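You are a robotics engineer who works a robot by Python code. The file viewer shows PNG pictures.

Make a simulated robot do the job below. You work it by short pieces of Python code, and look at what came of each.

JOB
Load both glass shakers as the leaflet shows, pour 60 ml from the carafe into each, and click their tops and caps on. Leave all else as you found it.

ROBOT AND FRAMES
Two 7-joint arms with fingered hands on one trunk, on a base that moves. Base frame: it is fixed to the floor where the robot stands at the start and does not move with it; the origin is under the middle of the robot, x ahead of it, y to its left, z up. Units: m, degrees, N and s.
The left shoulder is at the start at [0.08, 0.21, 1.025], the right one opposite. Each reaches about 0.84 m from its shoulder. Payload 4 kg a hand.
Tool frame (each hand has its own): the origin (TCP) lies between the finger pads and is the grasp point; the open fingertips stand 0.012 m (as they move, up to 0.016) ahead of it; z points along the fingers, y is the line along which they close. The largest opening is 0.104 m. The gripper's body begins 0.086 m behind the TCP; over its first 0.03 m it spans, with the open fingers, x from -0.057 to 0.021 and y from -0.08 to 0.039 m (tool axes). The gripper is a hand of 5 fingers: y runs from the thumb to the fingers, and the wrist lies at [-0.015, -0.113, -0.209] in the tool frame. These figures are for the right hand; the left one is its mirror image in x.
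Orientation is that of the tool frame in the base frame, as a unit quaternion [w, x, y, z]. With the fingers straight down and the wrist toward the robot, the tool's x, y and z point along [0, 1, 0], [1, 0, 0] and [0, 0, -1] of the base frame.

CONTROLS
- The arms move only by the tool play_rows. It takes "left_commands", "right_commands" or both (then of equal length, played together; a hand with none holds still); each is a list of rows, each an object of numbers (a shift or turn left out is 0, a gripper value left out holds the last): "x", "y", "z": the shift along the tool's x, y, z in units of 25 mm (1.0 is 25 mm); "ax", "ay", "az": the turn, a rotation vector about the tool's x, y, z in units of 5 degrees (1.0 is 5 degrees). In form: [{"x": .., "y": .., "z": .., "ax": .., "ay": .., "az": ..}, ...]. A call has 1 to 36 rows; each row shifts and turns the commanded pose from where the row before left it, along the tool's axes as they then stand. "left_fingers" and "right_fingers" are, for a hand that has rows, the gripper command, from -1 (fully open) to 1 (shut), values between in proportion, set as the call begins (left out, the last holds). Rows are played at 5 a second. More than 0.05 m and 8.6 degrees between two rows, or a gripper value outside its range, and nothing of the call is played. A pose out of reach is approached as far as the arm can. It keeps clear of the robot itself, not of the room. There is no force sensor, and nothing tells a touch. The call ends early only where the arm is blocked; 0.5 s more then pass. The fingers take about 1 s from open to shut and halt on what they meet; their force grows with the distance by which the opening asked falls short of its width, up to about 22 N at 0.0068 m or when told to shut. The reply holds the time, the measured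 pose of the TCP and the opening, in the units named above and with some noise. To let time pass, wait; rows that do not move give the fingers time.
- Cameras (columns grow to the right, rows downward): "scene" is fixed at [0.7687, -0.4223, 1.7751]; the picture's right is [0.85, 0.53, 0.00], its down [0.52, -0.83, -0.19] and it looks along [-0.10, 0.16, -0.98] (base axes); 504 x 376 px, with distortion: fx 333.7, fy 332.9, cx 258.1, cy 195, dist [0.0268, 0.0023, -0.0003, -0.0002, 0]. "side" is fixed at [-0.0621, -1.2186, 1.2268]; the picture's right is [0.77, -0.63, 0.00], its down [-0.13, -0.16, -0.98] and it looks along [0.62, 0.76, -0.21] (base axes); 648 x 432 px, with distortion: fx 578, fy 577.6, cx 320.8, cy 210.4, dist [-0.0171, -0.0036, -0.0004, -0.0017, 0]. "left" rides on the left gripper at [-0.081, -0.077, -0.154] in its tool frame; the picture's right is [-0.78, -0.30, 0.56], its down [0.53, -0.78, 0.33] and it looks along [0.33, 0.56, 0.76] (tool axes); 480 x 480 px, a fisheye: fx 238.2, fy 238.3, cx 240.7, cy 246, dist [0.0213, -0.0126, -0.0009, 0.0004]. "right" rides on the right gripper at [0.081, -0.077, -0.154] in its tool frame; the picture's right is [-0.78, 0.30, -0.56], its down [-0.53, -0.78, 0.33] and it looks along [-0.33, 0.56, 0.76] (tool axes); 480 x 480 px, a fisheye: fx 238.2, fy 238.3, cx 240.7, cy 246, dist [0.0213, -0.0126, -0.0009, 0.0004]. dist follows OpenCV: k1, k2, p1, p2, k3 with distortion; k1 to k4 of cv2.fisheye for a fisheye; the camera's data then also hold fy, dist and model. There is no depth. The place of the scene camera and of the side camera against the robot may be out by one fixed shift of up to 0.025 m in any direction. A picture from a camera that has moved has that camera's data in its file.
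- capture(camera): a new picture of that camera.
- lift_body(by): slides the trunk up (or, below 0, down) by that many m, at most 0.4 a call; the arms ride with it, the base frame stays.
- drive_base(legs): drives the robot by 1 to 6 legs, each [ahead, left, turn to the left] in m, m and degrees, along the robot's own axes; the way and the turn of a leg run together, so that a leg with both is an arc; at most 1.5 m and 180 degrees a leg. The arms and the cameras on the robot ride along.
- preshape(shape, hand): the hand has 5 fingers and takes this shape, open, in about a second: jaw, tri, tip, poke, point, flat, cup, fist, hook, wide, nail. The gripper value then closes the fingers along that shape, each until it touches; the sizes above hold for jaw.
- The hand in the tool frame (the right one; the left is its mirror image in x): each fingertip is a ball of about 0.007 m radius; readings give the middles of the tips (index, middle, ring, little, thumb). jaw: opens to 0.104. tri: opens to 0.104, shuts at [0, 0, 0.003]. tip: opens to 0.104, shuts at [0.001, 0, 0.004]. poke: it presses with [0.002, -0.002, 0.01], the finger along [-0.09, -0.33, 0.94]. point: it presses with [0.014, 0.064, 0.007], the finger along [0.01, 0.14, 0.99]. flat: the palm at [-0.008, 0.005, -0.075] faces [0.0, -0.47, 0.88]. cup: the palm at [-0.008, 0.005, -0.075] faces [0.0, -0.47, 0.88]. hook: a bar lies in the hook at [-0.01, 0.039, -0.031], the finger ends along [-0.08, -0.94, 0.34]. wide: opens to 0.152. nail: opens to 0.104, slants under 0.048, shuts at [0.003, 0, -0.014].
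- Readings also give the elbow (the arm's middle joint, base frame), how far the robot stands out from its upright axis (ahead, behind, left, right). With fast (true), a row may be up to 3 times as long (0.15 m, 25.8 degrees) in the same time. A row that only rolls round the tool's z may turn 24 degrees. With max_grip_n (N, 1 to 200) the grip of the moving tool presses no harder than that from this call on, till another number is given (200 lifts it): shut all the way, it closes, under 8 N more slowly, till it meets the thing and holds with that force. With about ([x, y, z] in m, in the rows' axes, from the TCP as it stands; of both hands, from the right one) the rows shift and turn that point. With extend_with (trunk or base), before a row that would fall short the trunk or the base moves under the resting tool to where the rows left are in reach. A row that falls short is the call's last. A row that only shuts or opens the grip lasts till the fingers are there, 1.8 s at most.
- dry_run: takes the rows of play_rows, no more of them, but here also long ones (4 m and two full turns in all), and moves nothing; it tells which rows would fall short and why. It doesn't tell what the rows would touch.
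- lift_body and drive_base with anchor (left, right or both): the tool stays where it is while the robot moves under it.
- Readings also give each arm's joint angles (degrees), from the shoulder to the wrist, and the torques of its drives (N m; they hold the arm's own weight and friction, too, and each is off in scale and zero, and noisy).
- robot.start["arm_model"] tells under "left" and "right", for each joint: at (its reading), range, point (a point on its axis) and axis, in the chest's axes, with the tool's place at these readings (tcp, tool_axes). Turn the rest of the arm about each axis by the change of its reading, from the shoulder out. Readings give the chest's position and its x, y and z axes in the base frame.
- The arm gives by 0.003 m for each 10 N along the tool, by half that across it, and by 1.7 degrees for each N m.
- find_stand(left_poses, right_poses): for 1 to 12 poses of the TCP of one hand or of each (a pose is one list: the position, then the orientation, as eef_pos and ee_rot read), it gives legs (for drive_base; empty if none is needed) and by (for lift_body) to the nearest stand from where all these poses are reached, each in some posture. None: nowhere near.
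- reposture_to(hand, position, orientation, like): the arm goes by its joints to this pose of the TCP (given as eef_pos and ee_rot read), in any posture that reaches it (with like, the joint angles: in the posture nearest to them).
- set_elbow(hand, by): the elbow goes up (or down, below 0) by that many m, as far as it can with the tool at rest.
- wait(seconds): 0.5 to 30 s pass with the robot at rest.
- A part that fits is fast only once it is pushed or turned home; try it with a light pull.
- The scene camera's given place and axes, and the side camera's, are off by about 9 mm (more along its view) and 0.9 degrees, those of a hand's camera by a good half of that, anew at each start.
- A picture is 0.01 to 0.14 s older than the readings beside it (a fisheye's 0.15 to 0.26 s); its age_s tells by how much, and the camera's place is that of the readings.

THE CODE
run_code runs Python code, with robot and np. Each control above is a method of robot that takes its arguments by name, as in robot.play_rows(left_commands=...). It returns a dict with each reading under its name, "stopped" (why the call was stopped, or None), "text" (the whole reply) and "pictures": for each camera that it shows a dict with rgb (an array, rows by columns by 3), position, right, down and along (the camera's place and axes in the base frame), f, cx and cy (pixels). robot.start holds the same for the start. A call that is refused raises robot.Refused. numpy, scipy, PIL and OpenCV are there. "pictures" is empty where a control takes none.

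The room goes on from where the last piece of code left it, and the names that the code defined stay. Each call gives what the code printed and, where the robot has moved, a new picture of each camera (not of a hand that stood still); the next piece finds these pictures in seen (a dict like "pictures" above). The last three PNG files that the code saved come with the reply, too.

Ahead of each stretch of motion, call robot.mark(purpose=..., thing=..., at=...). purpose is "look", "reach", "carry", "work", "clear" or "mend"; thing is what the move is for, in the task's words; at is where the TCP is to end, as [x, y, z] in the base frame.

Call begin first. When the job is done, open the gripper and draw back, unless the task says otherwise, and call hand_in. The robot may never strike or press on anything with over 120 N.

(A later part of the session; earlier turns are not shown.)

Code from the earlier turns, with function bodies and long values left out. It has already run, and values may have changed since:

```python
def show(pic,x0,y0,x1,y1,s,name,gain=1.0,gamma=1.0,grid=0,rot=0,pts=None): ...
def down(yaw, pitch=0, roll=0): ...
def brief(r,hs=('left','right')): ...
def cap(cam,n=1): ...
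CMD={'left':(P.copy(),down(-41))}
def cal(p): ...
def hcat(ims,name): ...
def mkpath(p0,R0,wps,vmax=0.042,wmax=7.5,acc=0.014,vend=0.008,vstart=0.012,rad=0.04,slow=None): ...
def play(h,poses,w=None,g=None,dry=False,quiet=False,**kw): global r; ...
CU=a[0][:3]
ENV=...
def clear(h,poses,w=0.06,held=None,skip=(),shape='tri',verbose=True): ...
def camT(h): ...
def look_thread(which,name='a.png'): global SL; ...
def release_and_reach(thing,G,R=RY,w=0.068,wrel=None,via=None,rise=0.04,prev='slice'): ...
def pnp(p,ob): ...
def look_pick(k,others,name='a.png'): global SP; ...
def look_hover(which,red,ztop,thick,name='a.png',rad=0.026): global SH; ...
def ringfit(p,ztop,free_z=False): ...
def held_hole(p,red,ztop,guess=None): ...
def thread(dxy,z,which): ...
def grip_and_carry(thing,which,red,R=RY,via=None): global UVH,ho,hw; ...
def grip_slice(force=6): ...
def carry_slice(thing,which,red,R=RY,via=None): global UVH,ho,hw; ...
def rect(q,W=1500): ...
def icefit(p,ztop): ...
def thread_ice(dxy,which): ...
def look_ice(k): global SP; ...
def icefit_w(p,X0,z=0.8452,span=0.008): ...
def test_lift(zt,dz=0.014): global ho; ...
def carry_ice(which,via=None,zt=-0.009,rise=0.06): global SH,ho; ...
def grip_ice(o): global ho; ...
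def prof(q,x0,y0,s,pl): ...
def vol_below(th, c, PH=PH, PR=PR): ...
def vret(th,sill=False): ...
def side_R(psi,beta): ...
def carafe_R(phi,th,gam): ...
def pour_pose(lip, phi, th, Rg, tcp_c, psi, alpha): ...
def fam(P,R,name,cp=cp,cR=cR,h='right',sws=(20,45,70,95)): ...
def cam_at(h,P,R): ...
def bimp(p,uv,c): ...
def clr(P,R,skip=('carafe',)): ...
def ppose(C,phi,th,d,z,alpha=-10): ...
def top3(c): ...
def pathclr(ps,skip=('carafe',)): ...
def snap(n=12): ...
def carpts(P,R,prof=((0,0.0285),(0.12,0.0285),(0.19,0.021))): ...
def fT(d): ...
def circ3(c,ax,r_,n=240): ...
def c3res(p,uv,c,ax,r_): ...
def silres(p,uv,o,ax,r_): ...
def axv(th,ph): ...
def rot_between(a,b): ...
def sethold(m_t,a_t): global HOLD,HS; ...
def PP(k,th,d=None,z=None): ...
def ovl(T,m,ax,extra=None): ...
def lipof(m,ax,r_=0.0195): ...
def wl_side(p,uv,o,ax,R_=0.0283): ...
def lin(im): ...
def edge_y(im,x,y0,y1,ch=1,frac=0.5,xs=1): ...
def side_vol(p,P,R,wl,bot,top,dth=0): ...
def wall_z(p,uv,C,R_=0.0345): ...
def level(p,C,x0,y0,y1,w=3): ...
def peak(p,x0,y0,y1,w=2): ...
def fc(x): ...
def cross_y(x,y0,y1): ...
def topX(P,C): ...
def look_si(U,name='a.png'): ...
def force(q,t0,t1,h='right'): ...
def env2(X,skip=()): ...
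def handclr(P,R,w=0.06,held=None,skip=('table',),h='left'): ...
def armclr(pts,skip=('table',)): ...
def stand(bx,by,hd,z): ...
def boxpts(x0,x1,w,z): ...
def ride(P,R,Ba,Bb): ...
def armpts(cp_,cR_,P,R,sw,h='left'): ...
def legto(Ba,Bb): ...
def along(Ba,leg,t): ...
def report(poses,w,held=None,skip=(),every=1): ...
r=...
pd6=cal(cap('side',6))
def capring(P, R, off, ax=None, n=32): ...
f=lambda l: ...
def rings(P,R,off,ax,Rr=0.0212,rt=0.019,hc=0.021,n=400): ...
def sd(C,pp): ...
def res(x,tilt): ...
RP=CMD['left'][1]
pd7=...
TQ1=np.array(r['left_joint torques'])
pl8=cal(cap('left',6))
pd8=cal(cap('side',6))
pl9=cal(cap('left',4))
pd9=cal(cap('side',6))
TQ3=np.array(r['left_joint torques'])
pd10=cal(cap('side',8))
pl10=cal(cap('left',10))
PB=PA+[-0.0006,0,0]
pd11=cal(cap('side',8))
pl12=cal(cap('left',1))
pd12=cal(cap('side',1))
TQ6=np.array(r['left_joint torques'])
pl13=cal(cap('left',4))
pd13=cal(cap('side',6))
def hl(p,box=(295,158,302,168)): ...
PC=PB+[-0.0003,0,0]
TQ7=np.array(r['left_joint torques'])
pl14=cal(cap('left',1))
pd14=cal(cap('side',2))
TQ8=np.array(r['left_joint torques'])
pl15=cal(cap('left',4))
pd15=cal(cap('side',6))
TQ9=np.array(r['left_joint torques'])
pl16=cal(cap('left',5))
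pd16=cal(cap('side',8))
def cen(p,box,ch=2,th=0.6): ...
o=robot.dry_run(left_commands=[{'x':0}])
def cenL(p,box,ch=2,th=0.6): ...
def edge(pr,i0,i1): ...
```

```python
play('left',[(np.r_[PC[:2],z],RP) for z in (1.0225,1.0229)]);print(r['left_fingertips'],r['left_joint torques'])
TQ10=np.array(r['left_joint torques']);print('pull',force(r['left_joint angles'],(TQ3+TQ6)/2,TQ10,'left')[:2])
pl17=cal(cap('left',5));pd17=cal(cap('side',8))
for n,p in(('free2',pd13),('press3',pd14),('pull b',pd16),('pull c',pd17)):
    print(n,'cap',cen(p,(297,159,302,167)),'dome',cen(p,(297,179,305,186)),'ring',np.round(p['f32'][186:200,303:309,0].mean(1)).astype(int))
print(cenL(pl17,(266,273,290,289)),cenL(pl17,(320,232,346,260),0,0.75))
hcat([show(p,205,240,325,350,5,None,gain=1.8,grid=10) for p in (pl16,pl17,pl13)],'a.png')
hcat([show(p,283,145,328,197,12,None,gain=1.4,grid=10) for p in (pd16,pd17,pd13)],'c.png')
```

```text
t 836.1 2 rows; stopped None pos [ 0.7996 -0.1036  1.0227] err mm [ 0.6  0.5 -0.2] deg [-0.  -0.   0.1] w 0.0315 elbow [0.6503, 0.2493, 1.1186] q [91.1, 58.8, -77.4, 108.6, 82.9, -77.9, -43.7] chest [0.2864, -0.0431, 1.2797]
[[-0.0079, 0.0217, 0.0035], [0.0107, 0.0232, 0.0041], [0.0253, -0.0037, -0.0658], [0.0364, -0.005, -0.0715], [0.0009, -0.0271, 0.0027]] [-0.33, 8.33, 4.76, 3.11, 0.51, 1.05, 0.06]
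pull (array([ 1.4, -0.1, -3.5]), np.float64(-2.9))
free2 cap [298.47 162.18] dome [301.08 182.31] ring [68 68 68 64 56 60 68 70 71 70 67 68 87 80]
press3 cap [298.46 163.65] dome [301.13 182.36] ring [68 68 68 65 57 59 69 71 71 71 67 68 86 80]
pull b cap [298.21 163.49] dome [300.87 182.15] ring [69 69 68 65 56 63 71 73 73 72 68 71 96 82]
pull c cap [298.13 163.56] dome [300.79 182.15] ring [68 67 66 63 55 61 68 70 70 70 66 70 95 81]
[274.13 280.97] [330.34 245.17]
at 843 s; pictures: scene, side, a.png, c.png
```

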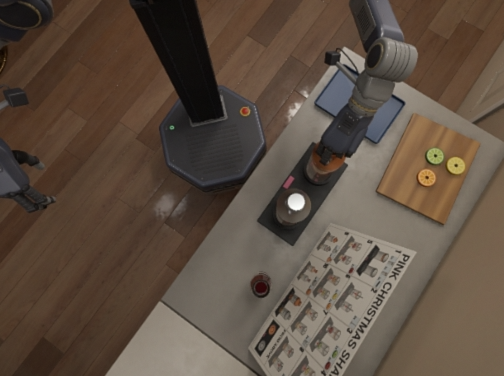

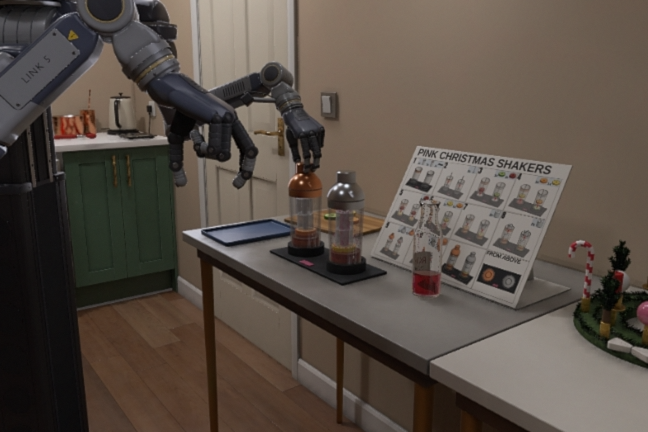

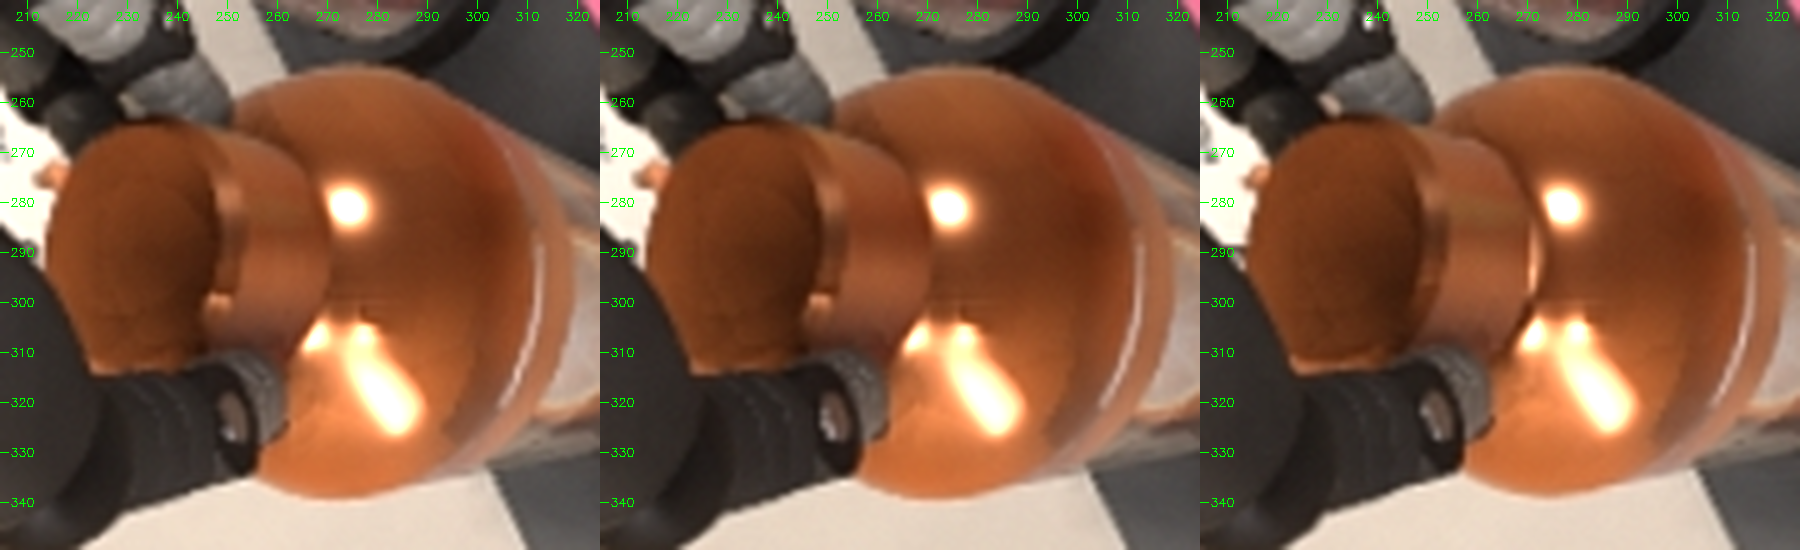

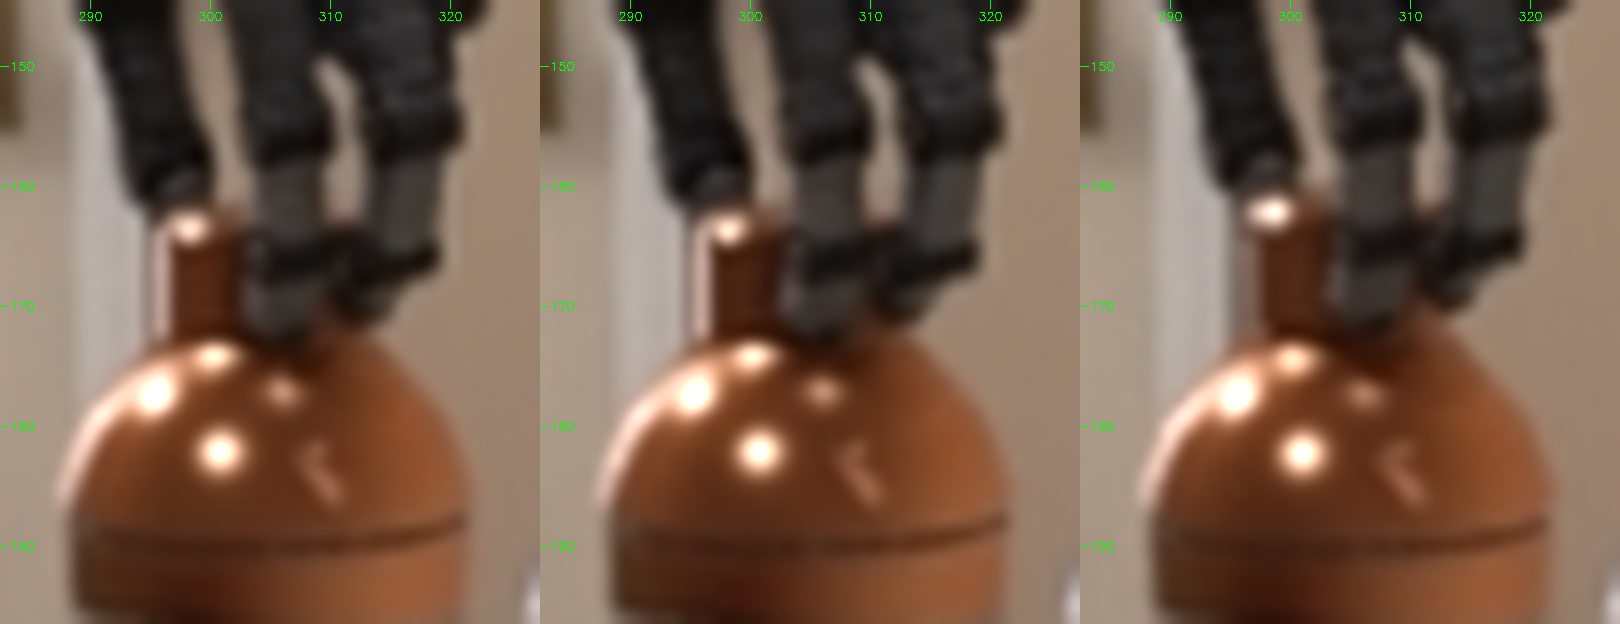

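```python
ENV['cuneck']=(CU[:2].copy(),0.022,1.032)
P0=np.r_[PC[:2],1.0215];PE=np.array([0.79,0.01,1.11]);RE=down(-75,5,3)
pz=mkpath(P0,RP,[(P0+[0,0,0.05],None),(PE,RE)],rad=0.03,vstart=0.008)
save=CMD['left'];CMD['left']=(P0,RP);clear('left',pz[1:],w=0.062);CMD['left']=save
if play('left',[(P0,RP)]+pz,dry=True):
    robot.mark(purpose='clear',thing='copper cap',at=PE.tolist())
    play('left',[(P0,RP),(P0,RP)],w=0.062)
    if r['left_grip_width']>0.052:
        play('left',pz);brief(r)
```

```text
clearance [('cuneck', (0.007, 0, 8)), ('cudome', (0.026, 0, 8)), ('cu', (0.035, 0, 0)), ('si', (0.082, 0, 4))]
8 rows: every row is in reach
t 847.8 2 rows; stopped None pos [ 0.8001 -0.1036  1.0222] err mm [1.1 0.5 0.7] deg [-0.  -0.   0.1] w 0.0433 elbow [0.6503, 0.2493, 1.1206] q [91.0, 58.8, -77.5, 108.4, 82.8, -77.9, -43.8] chest [0.286, -0.0428, 1.2798]
at 848 s; pictures: scene, left, side
```

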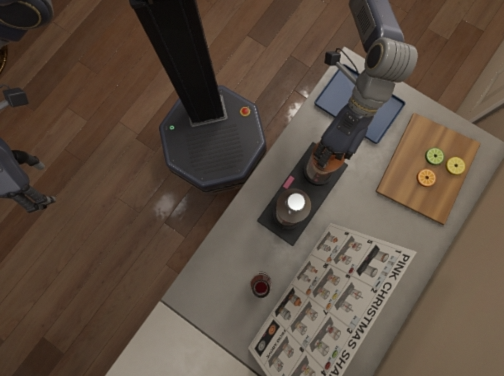

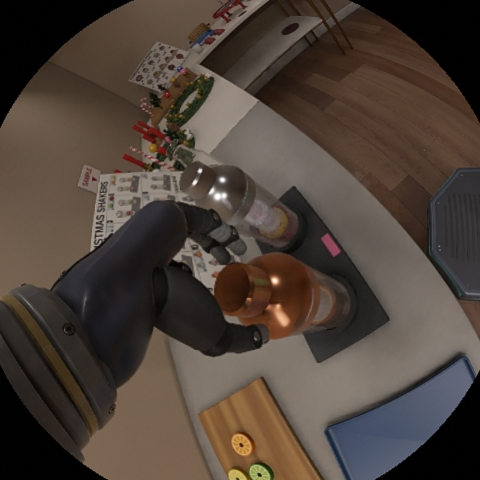

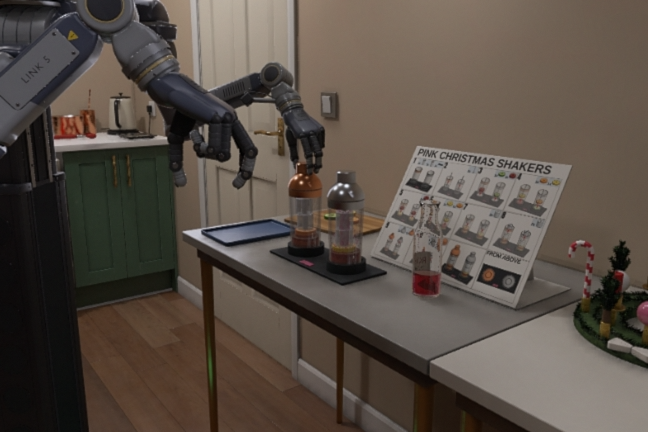

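```python
robot.mark(purpose='clear',thing='copper cap',at=PE.tolist())
play('left',pz,w=0.075);brief(r)
F={c:cal(cap(c,8)) for c in ('side','scene','left')}
print('cap',cen(F['side'],(297,159,302,167)),'dome',cen(F['side'],(297,179,305,186)))
show(F['side'],260,150,460,310,6,'a.png',gain=1.35)
s0=robot.start['pictures']['scene']
hcat([show(s0,200,30,504,376,2.6,None,gain=1.2),show(F['scene'],200,30,504,376,2.6,None,gain=1.2)],'b.png')
show(F['left'],120,60,420,360,3.6,'c.png',gain=1.6)
```

```text
t 850.9 7 rows; stopped None pos [0.7893 0.0117 1.1089] err mm [-0.7  1.7 -1.1] deg [-0.2  0.1  0.3] w 0.0761 elbow [0.5897, 0.2637, 1.0893] q [105.3, 53.5, -52.0, 115.8, 89.1, -99.0, -31.9] chest [0.2851, -0.0425, 1.2796]
t 850.9 stopped None base [0.2838, -0.041, -44.7] chest [0.2851, -0.0425, 1.2796]
left [0.7893, 0.0117, 1.1089] [0.041, 0.99, 0.134, 0.031] w 0.0761 tri 
  q [105.3, 53.5, -52.0, 115.8, 89.1, -99.0, -31.9] elbow [0.5897, 0.2637, 1.0893] 
  tq [-0.73, 9.04, 2.83, 1.53, 0.33, 0.91, 0.01] 
  tips [[-0.0096, 0.045, 0.0034], [0.0093, 0.0444, 0.0038], [0.0258, -0.0063, -0.0548], [0.0371, -0.0079, -0.0613], [-0.0003, -0.0444, 0.0029]]
right [0.3245, -0.5217, 1.0987] [-0.001, 0.906, 0.423, 0.0] w 0.0615 tri 
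  q [88.6, 56.1, -60.3, 129.9, 63.9, -97.4, 16.5] elbow [0.0119, -0.4107, 1.1032] 
  tq [-0.38, 7.85, 2.76, 1.39, -0.09, 1.1, 0.11] 
  tips [[0.0081, 0.0374, 0.0038], [-0.0094, 0.0389, 0.0043], [-0.0248, -0.0072, -0.0549], [-0.0354, -0.0085, -0.0617], [0.0001, -0.039, 0.0028]]
cap [298.16 163.61] dome [300.79 182.18]
at 863 s; pictures: scene, left, side, a.png, b.png, c.png
```

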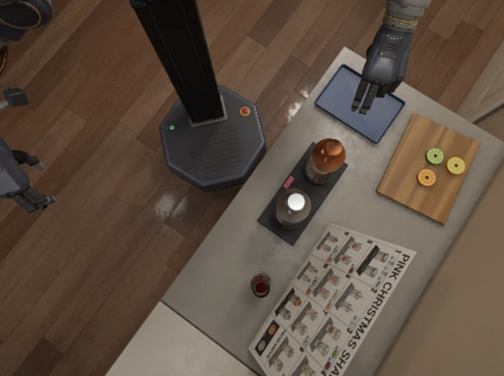

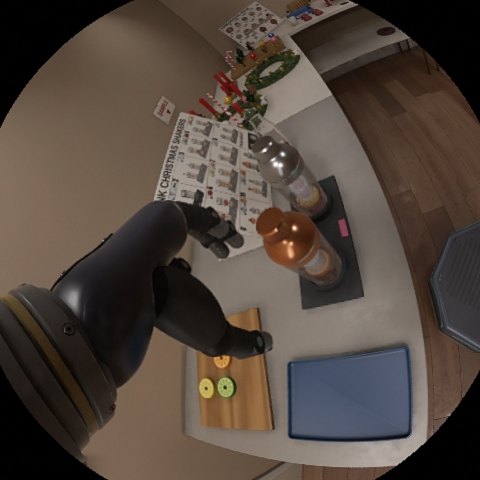

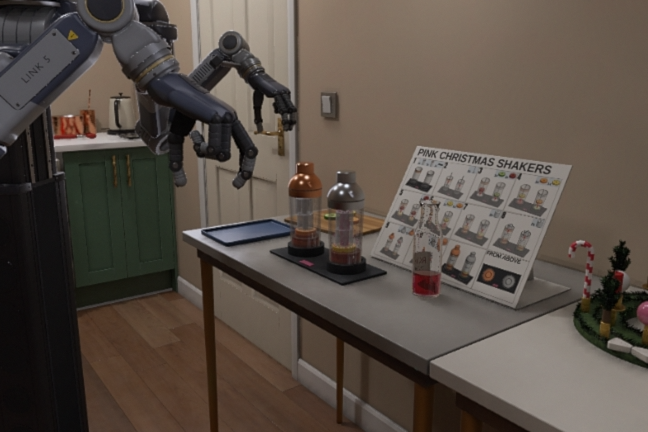

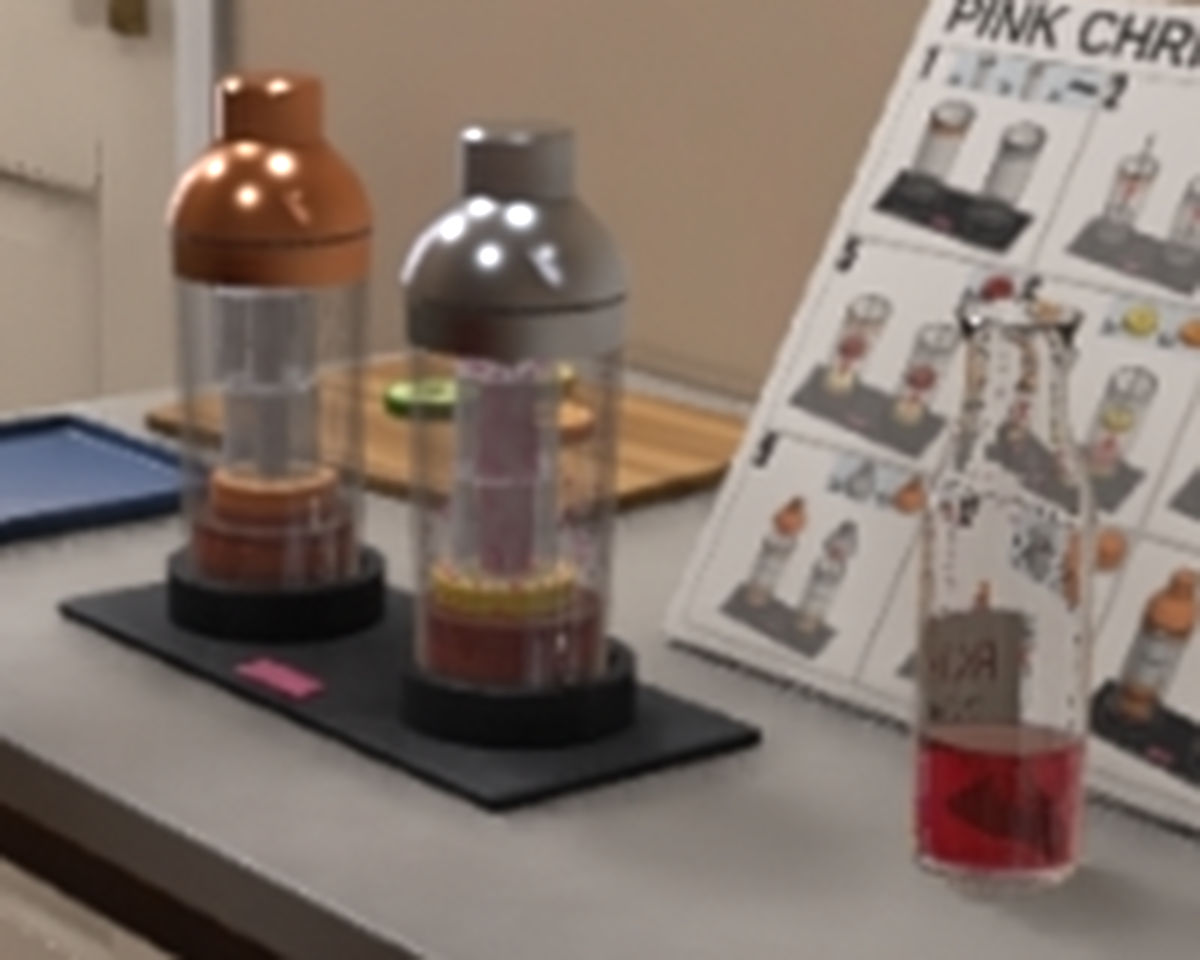

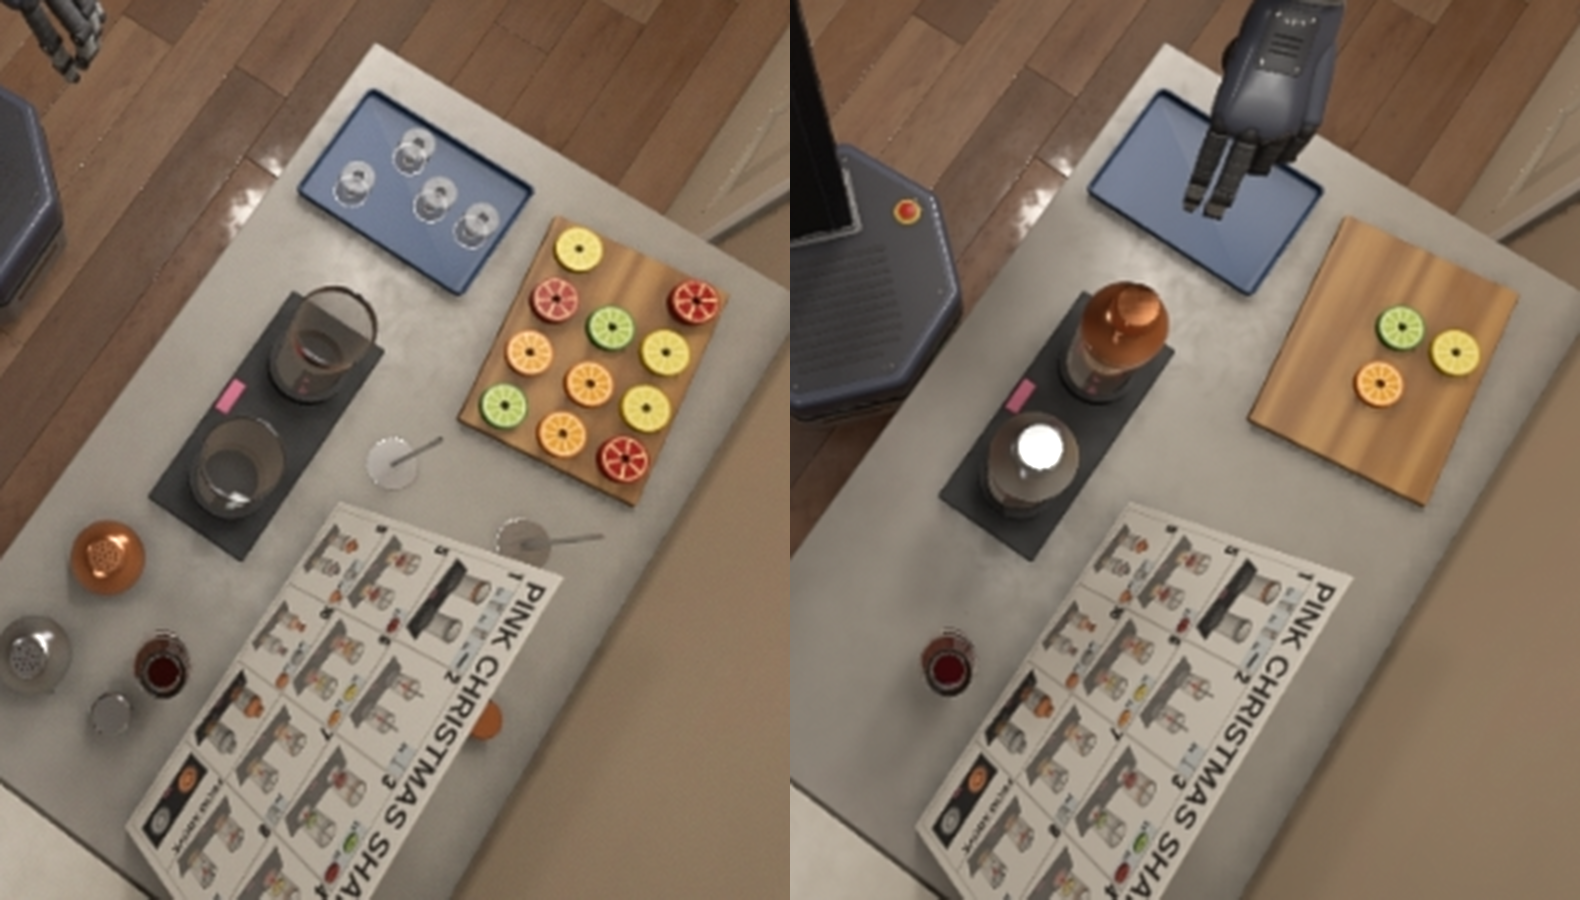

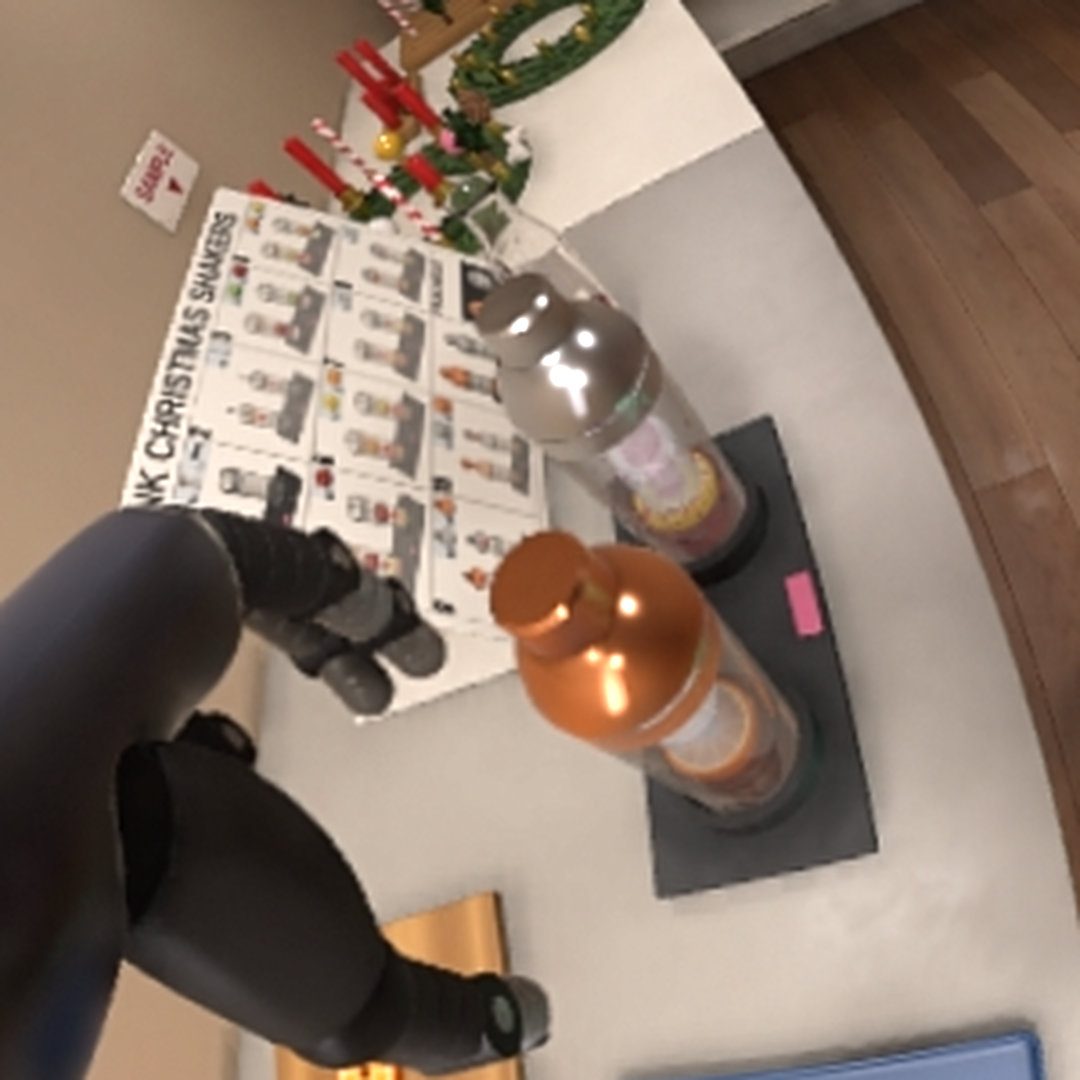

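Request:
hand_in()

```text
Handed in.
```

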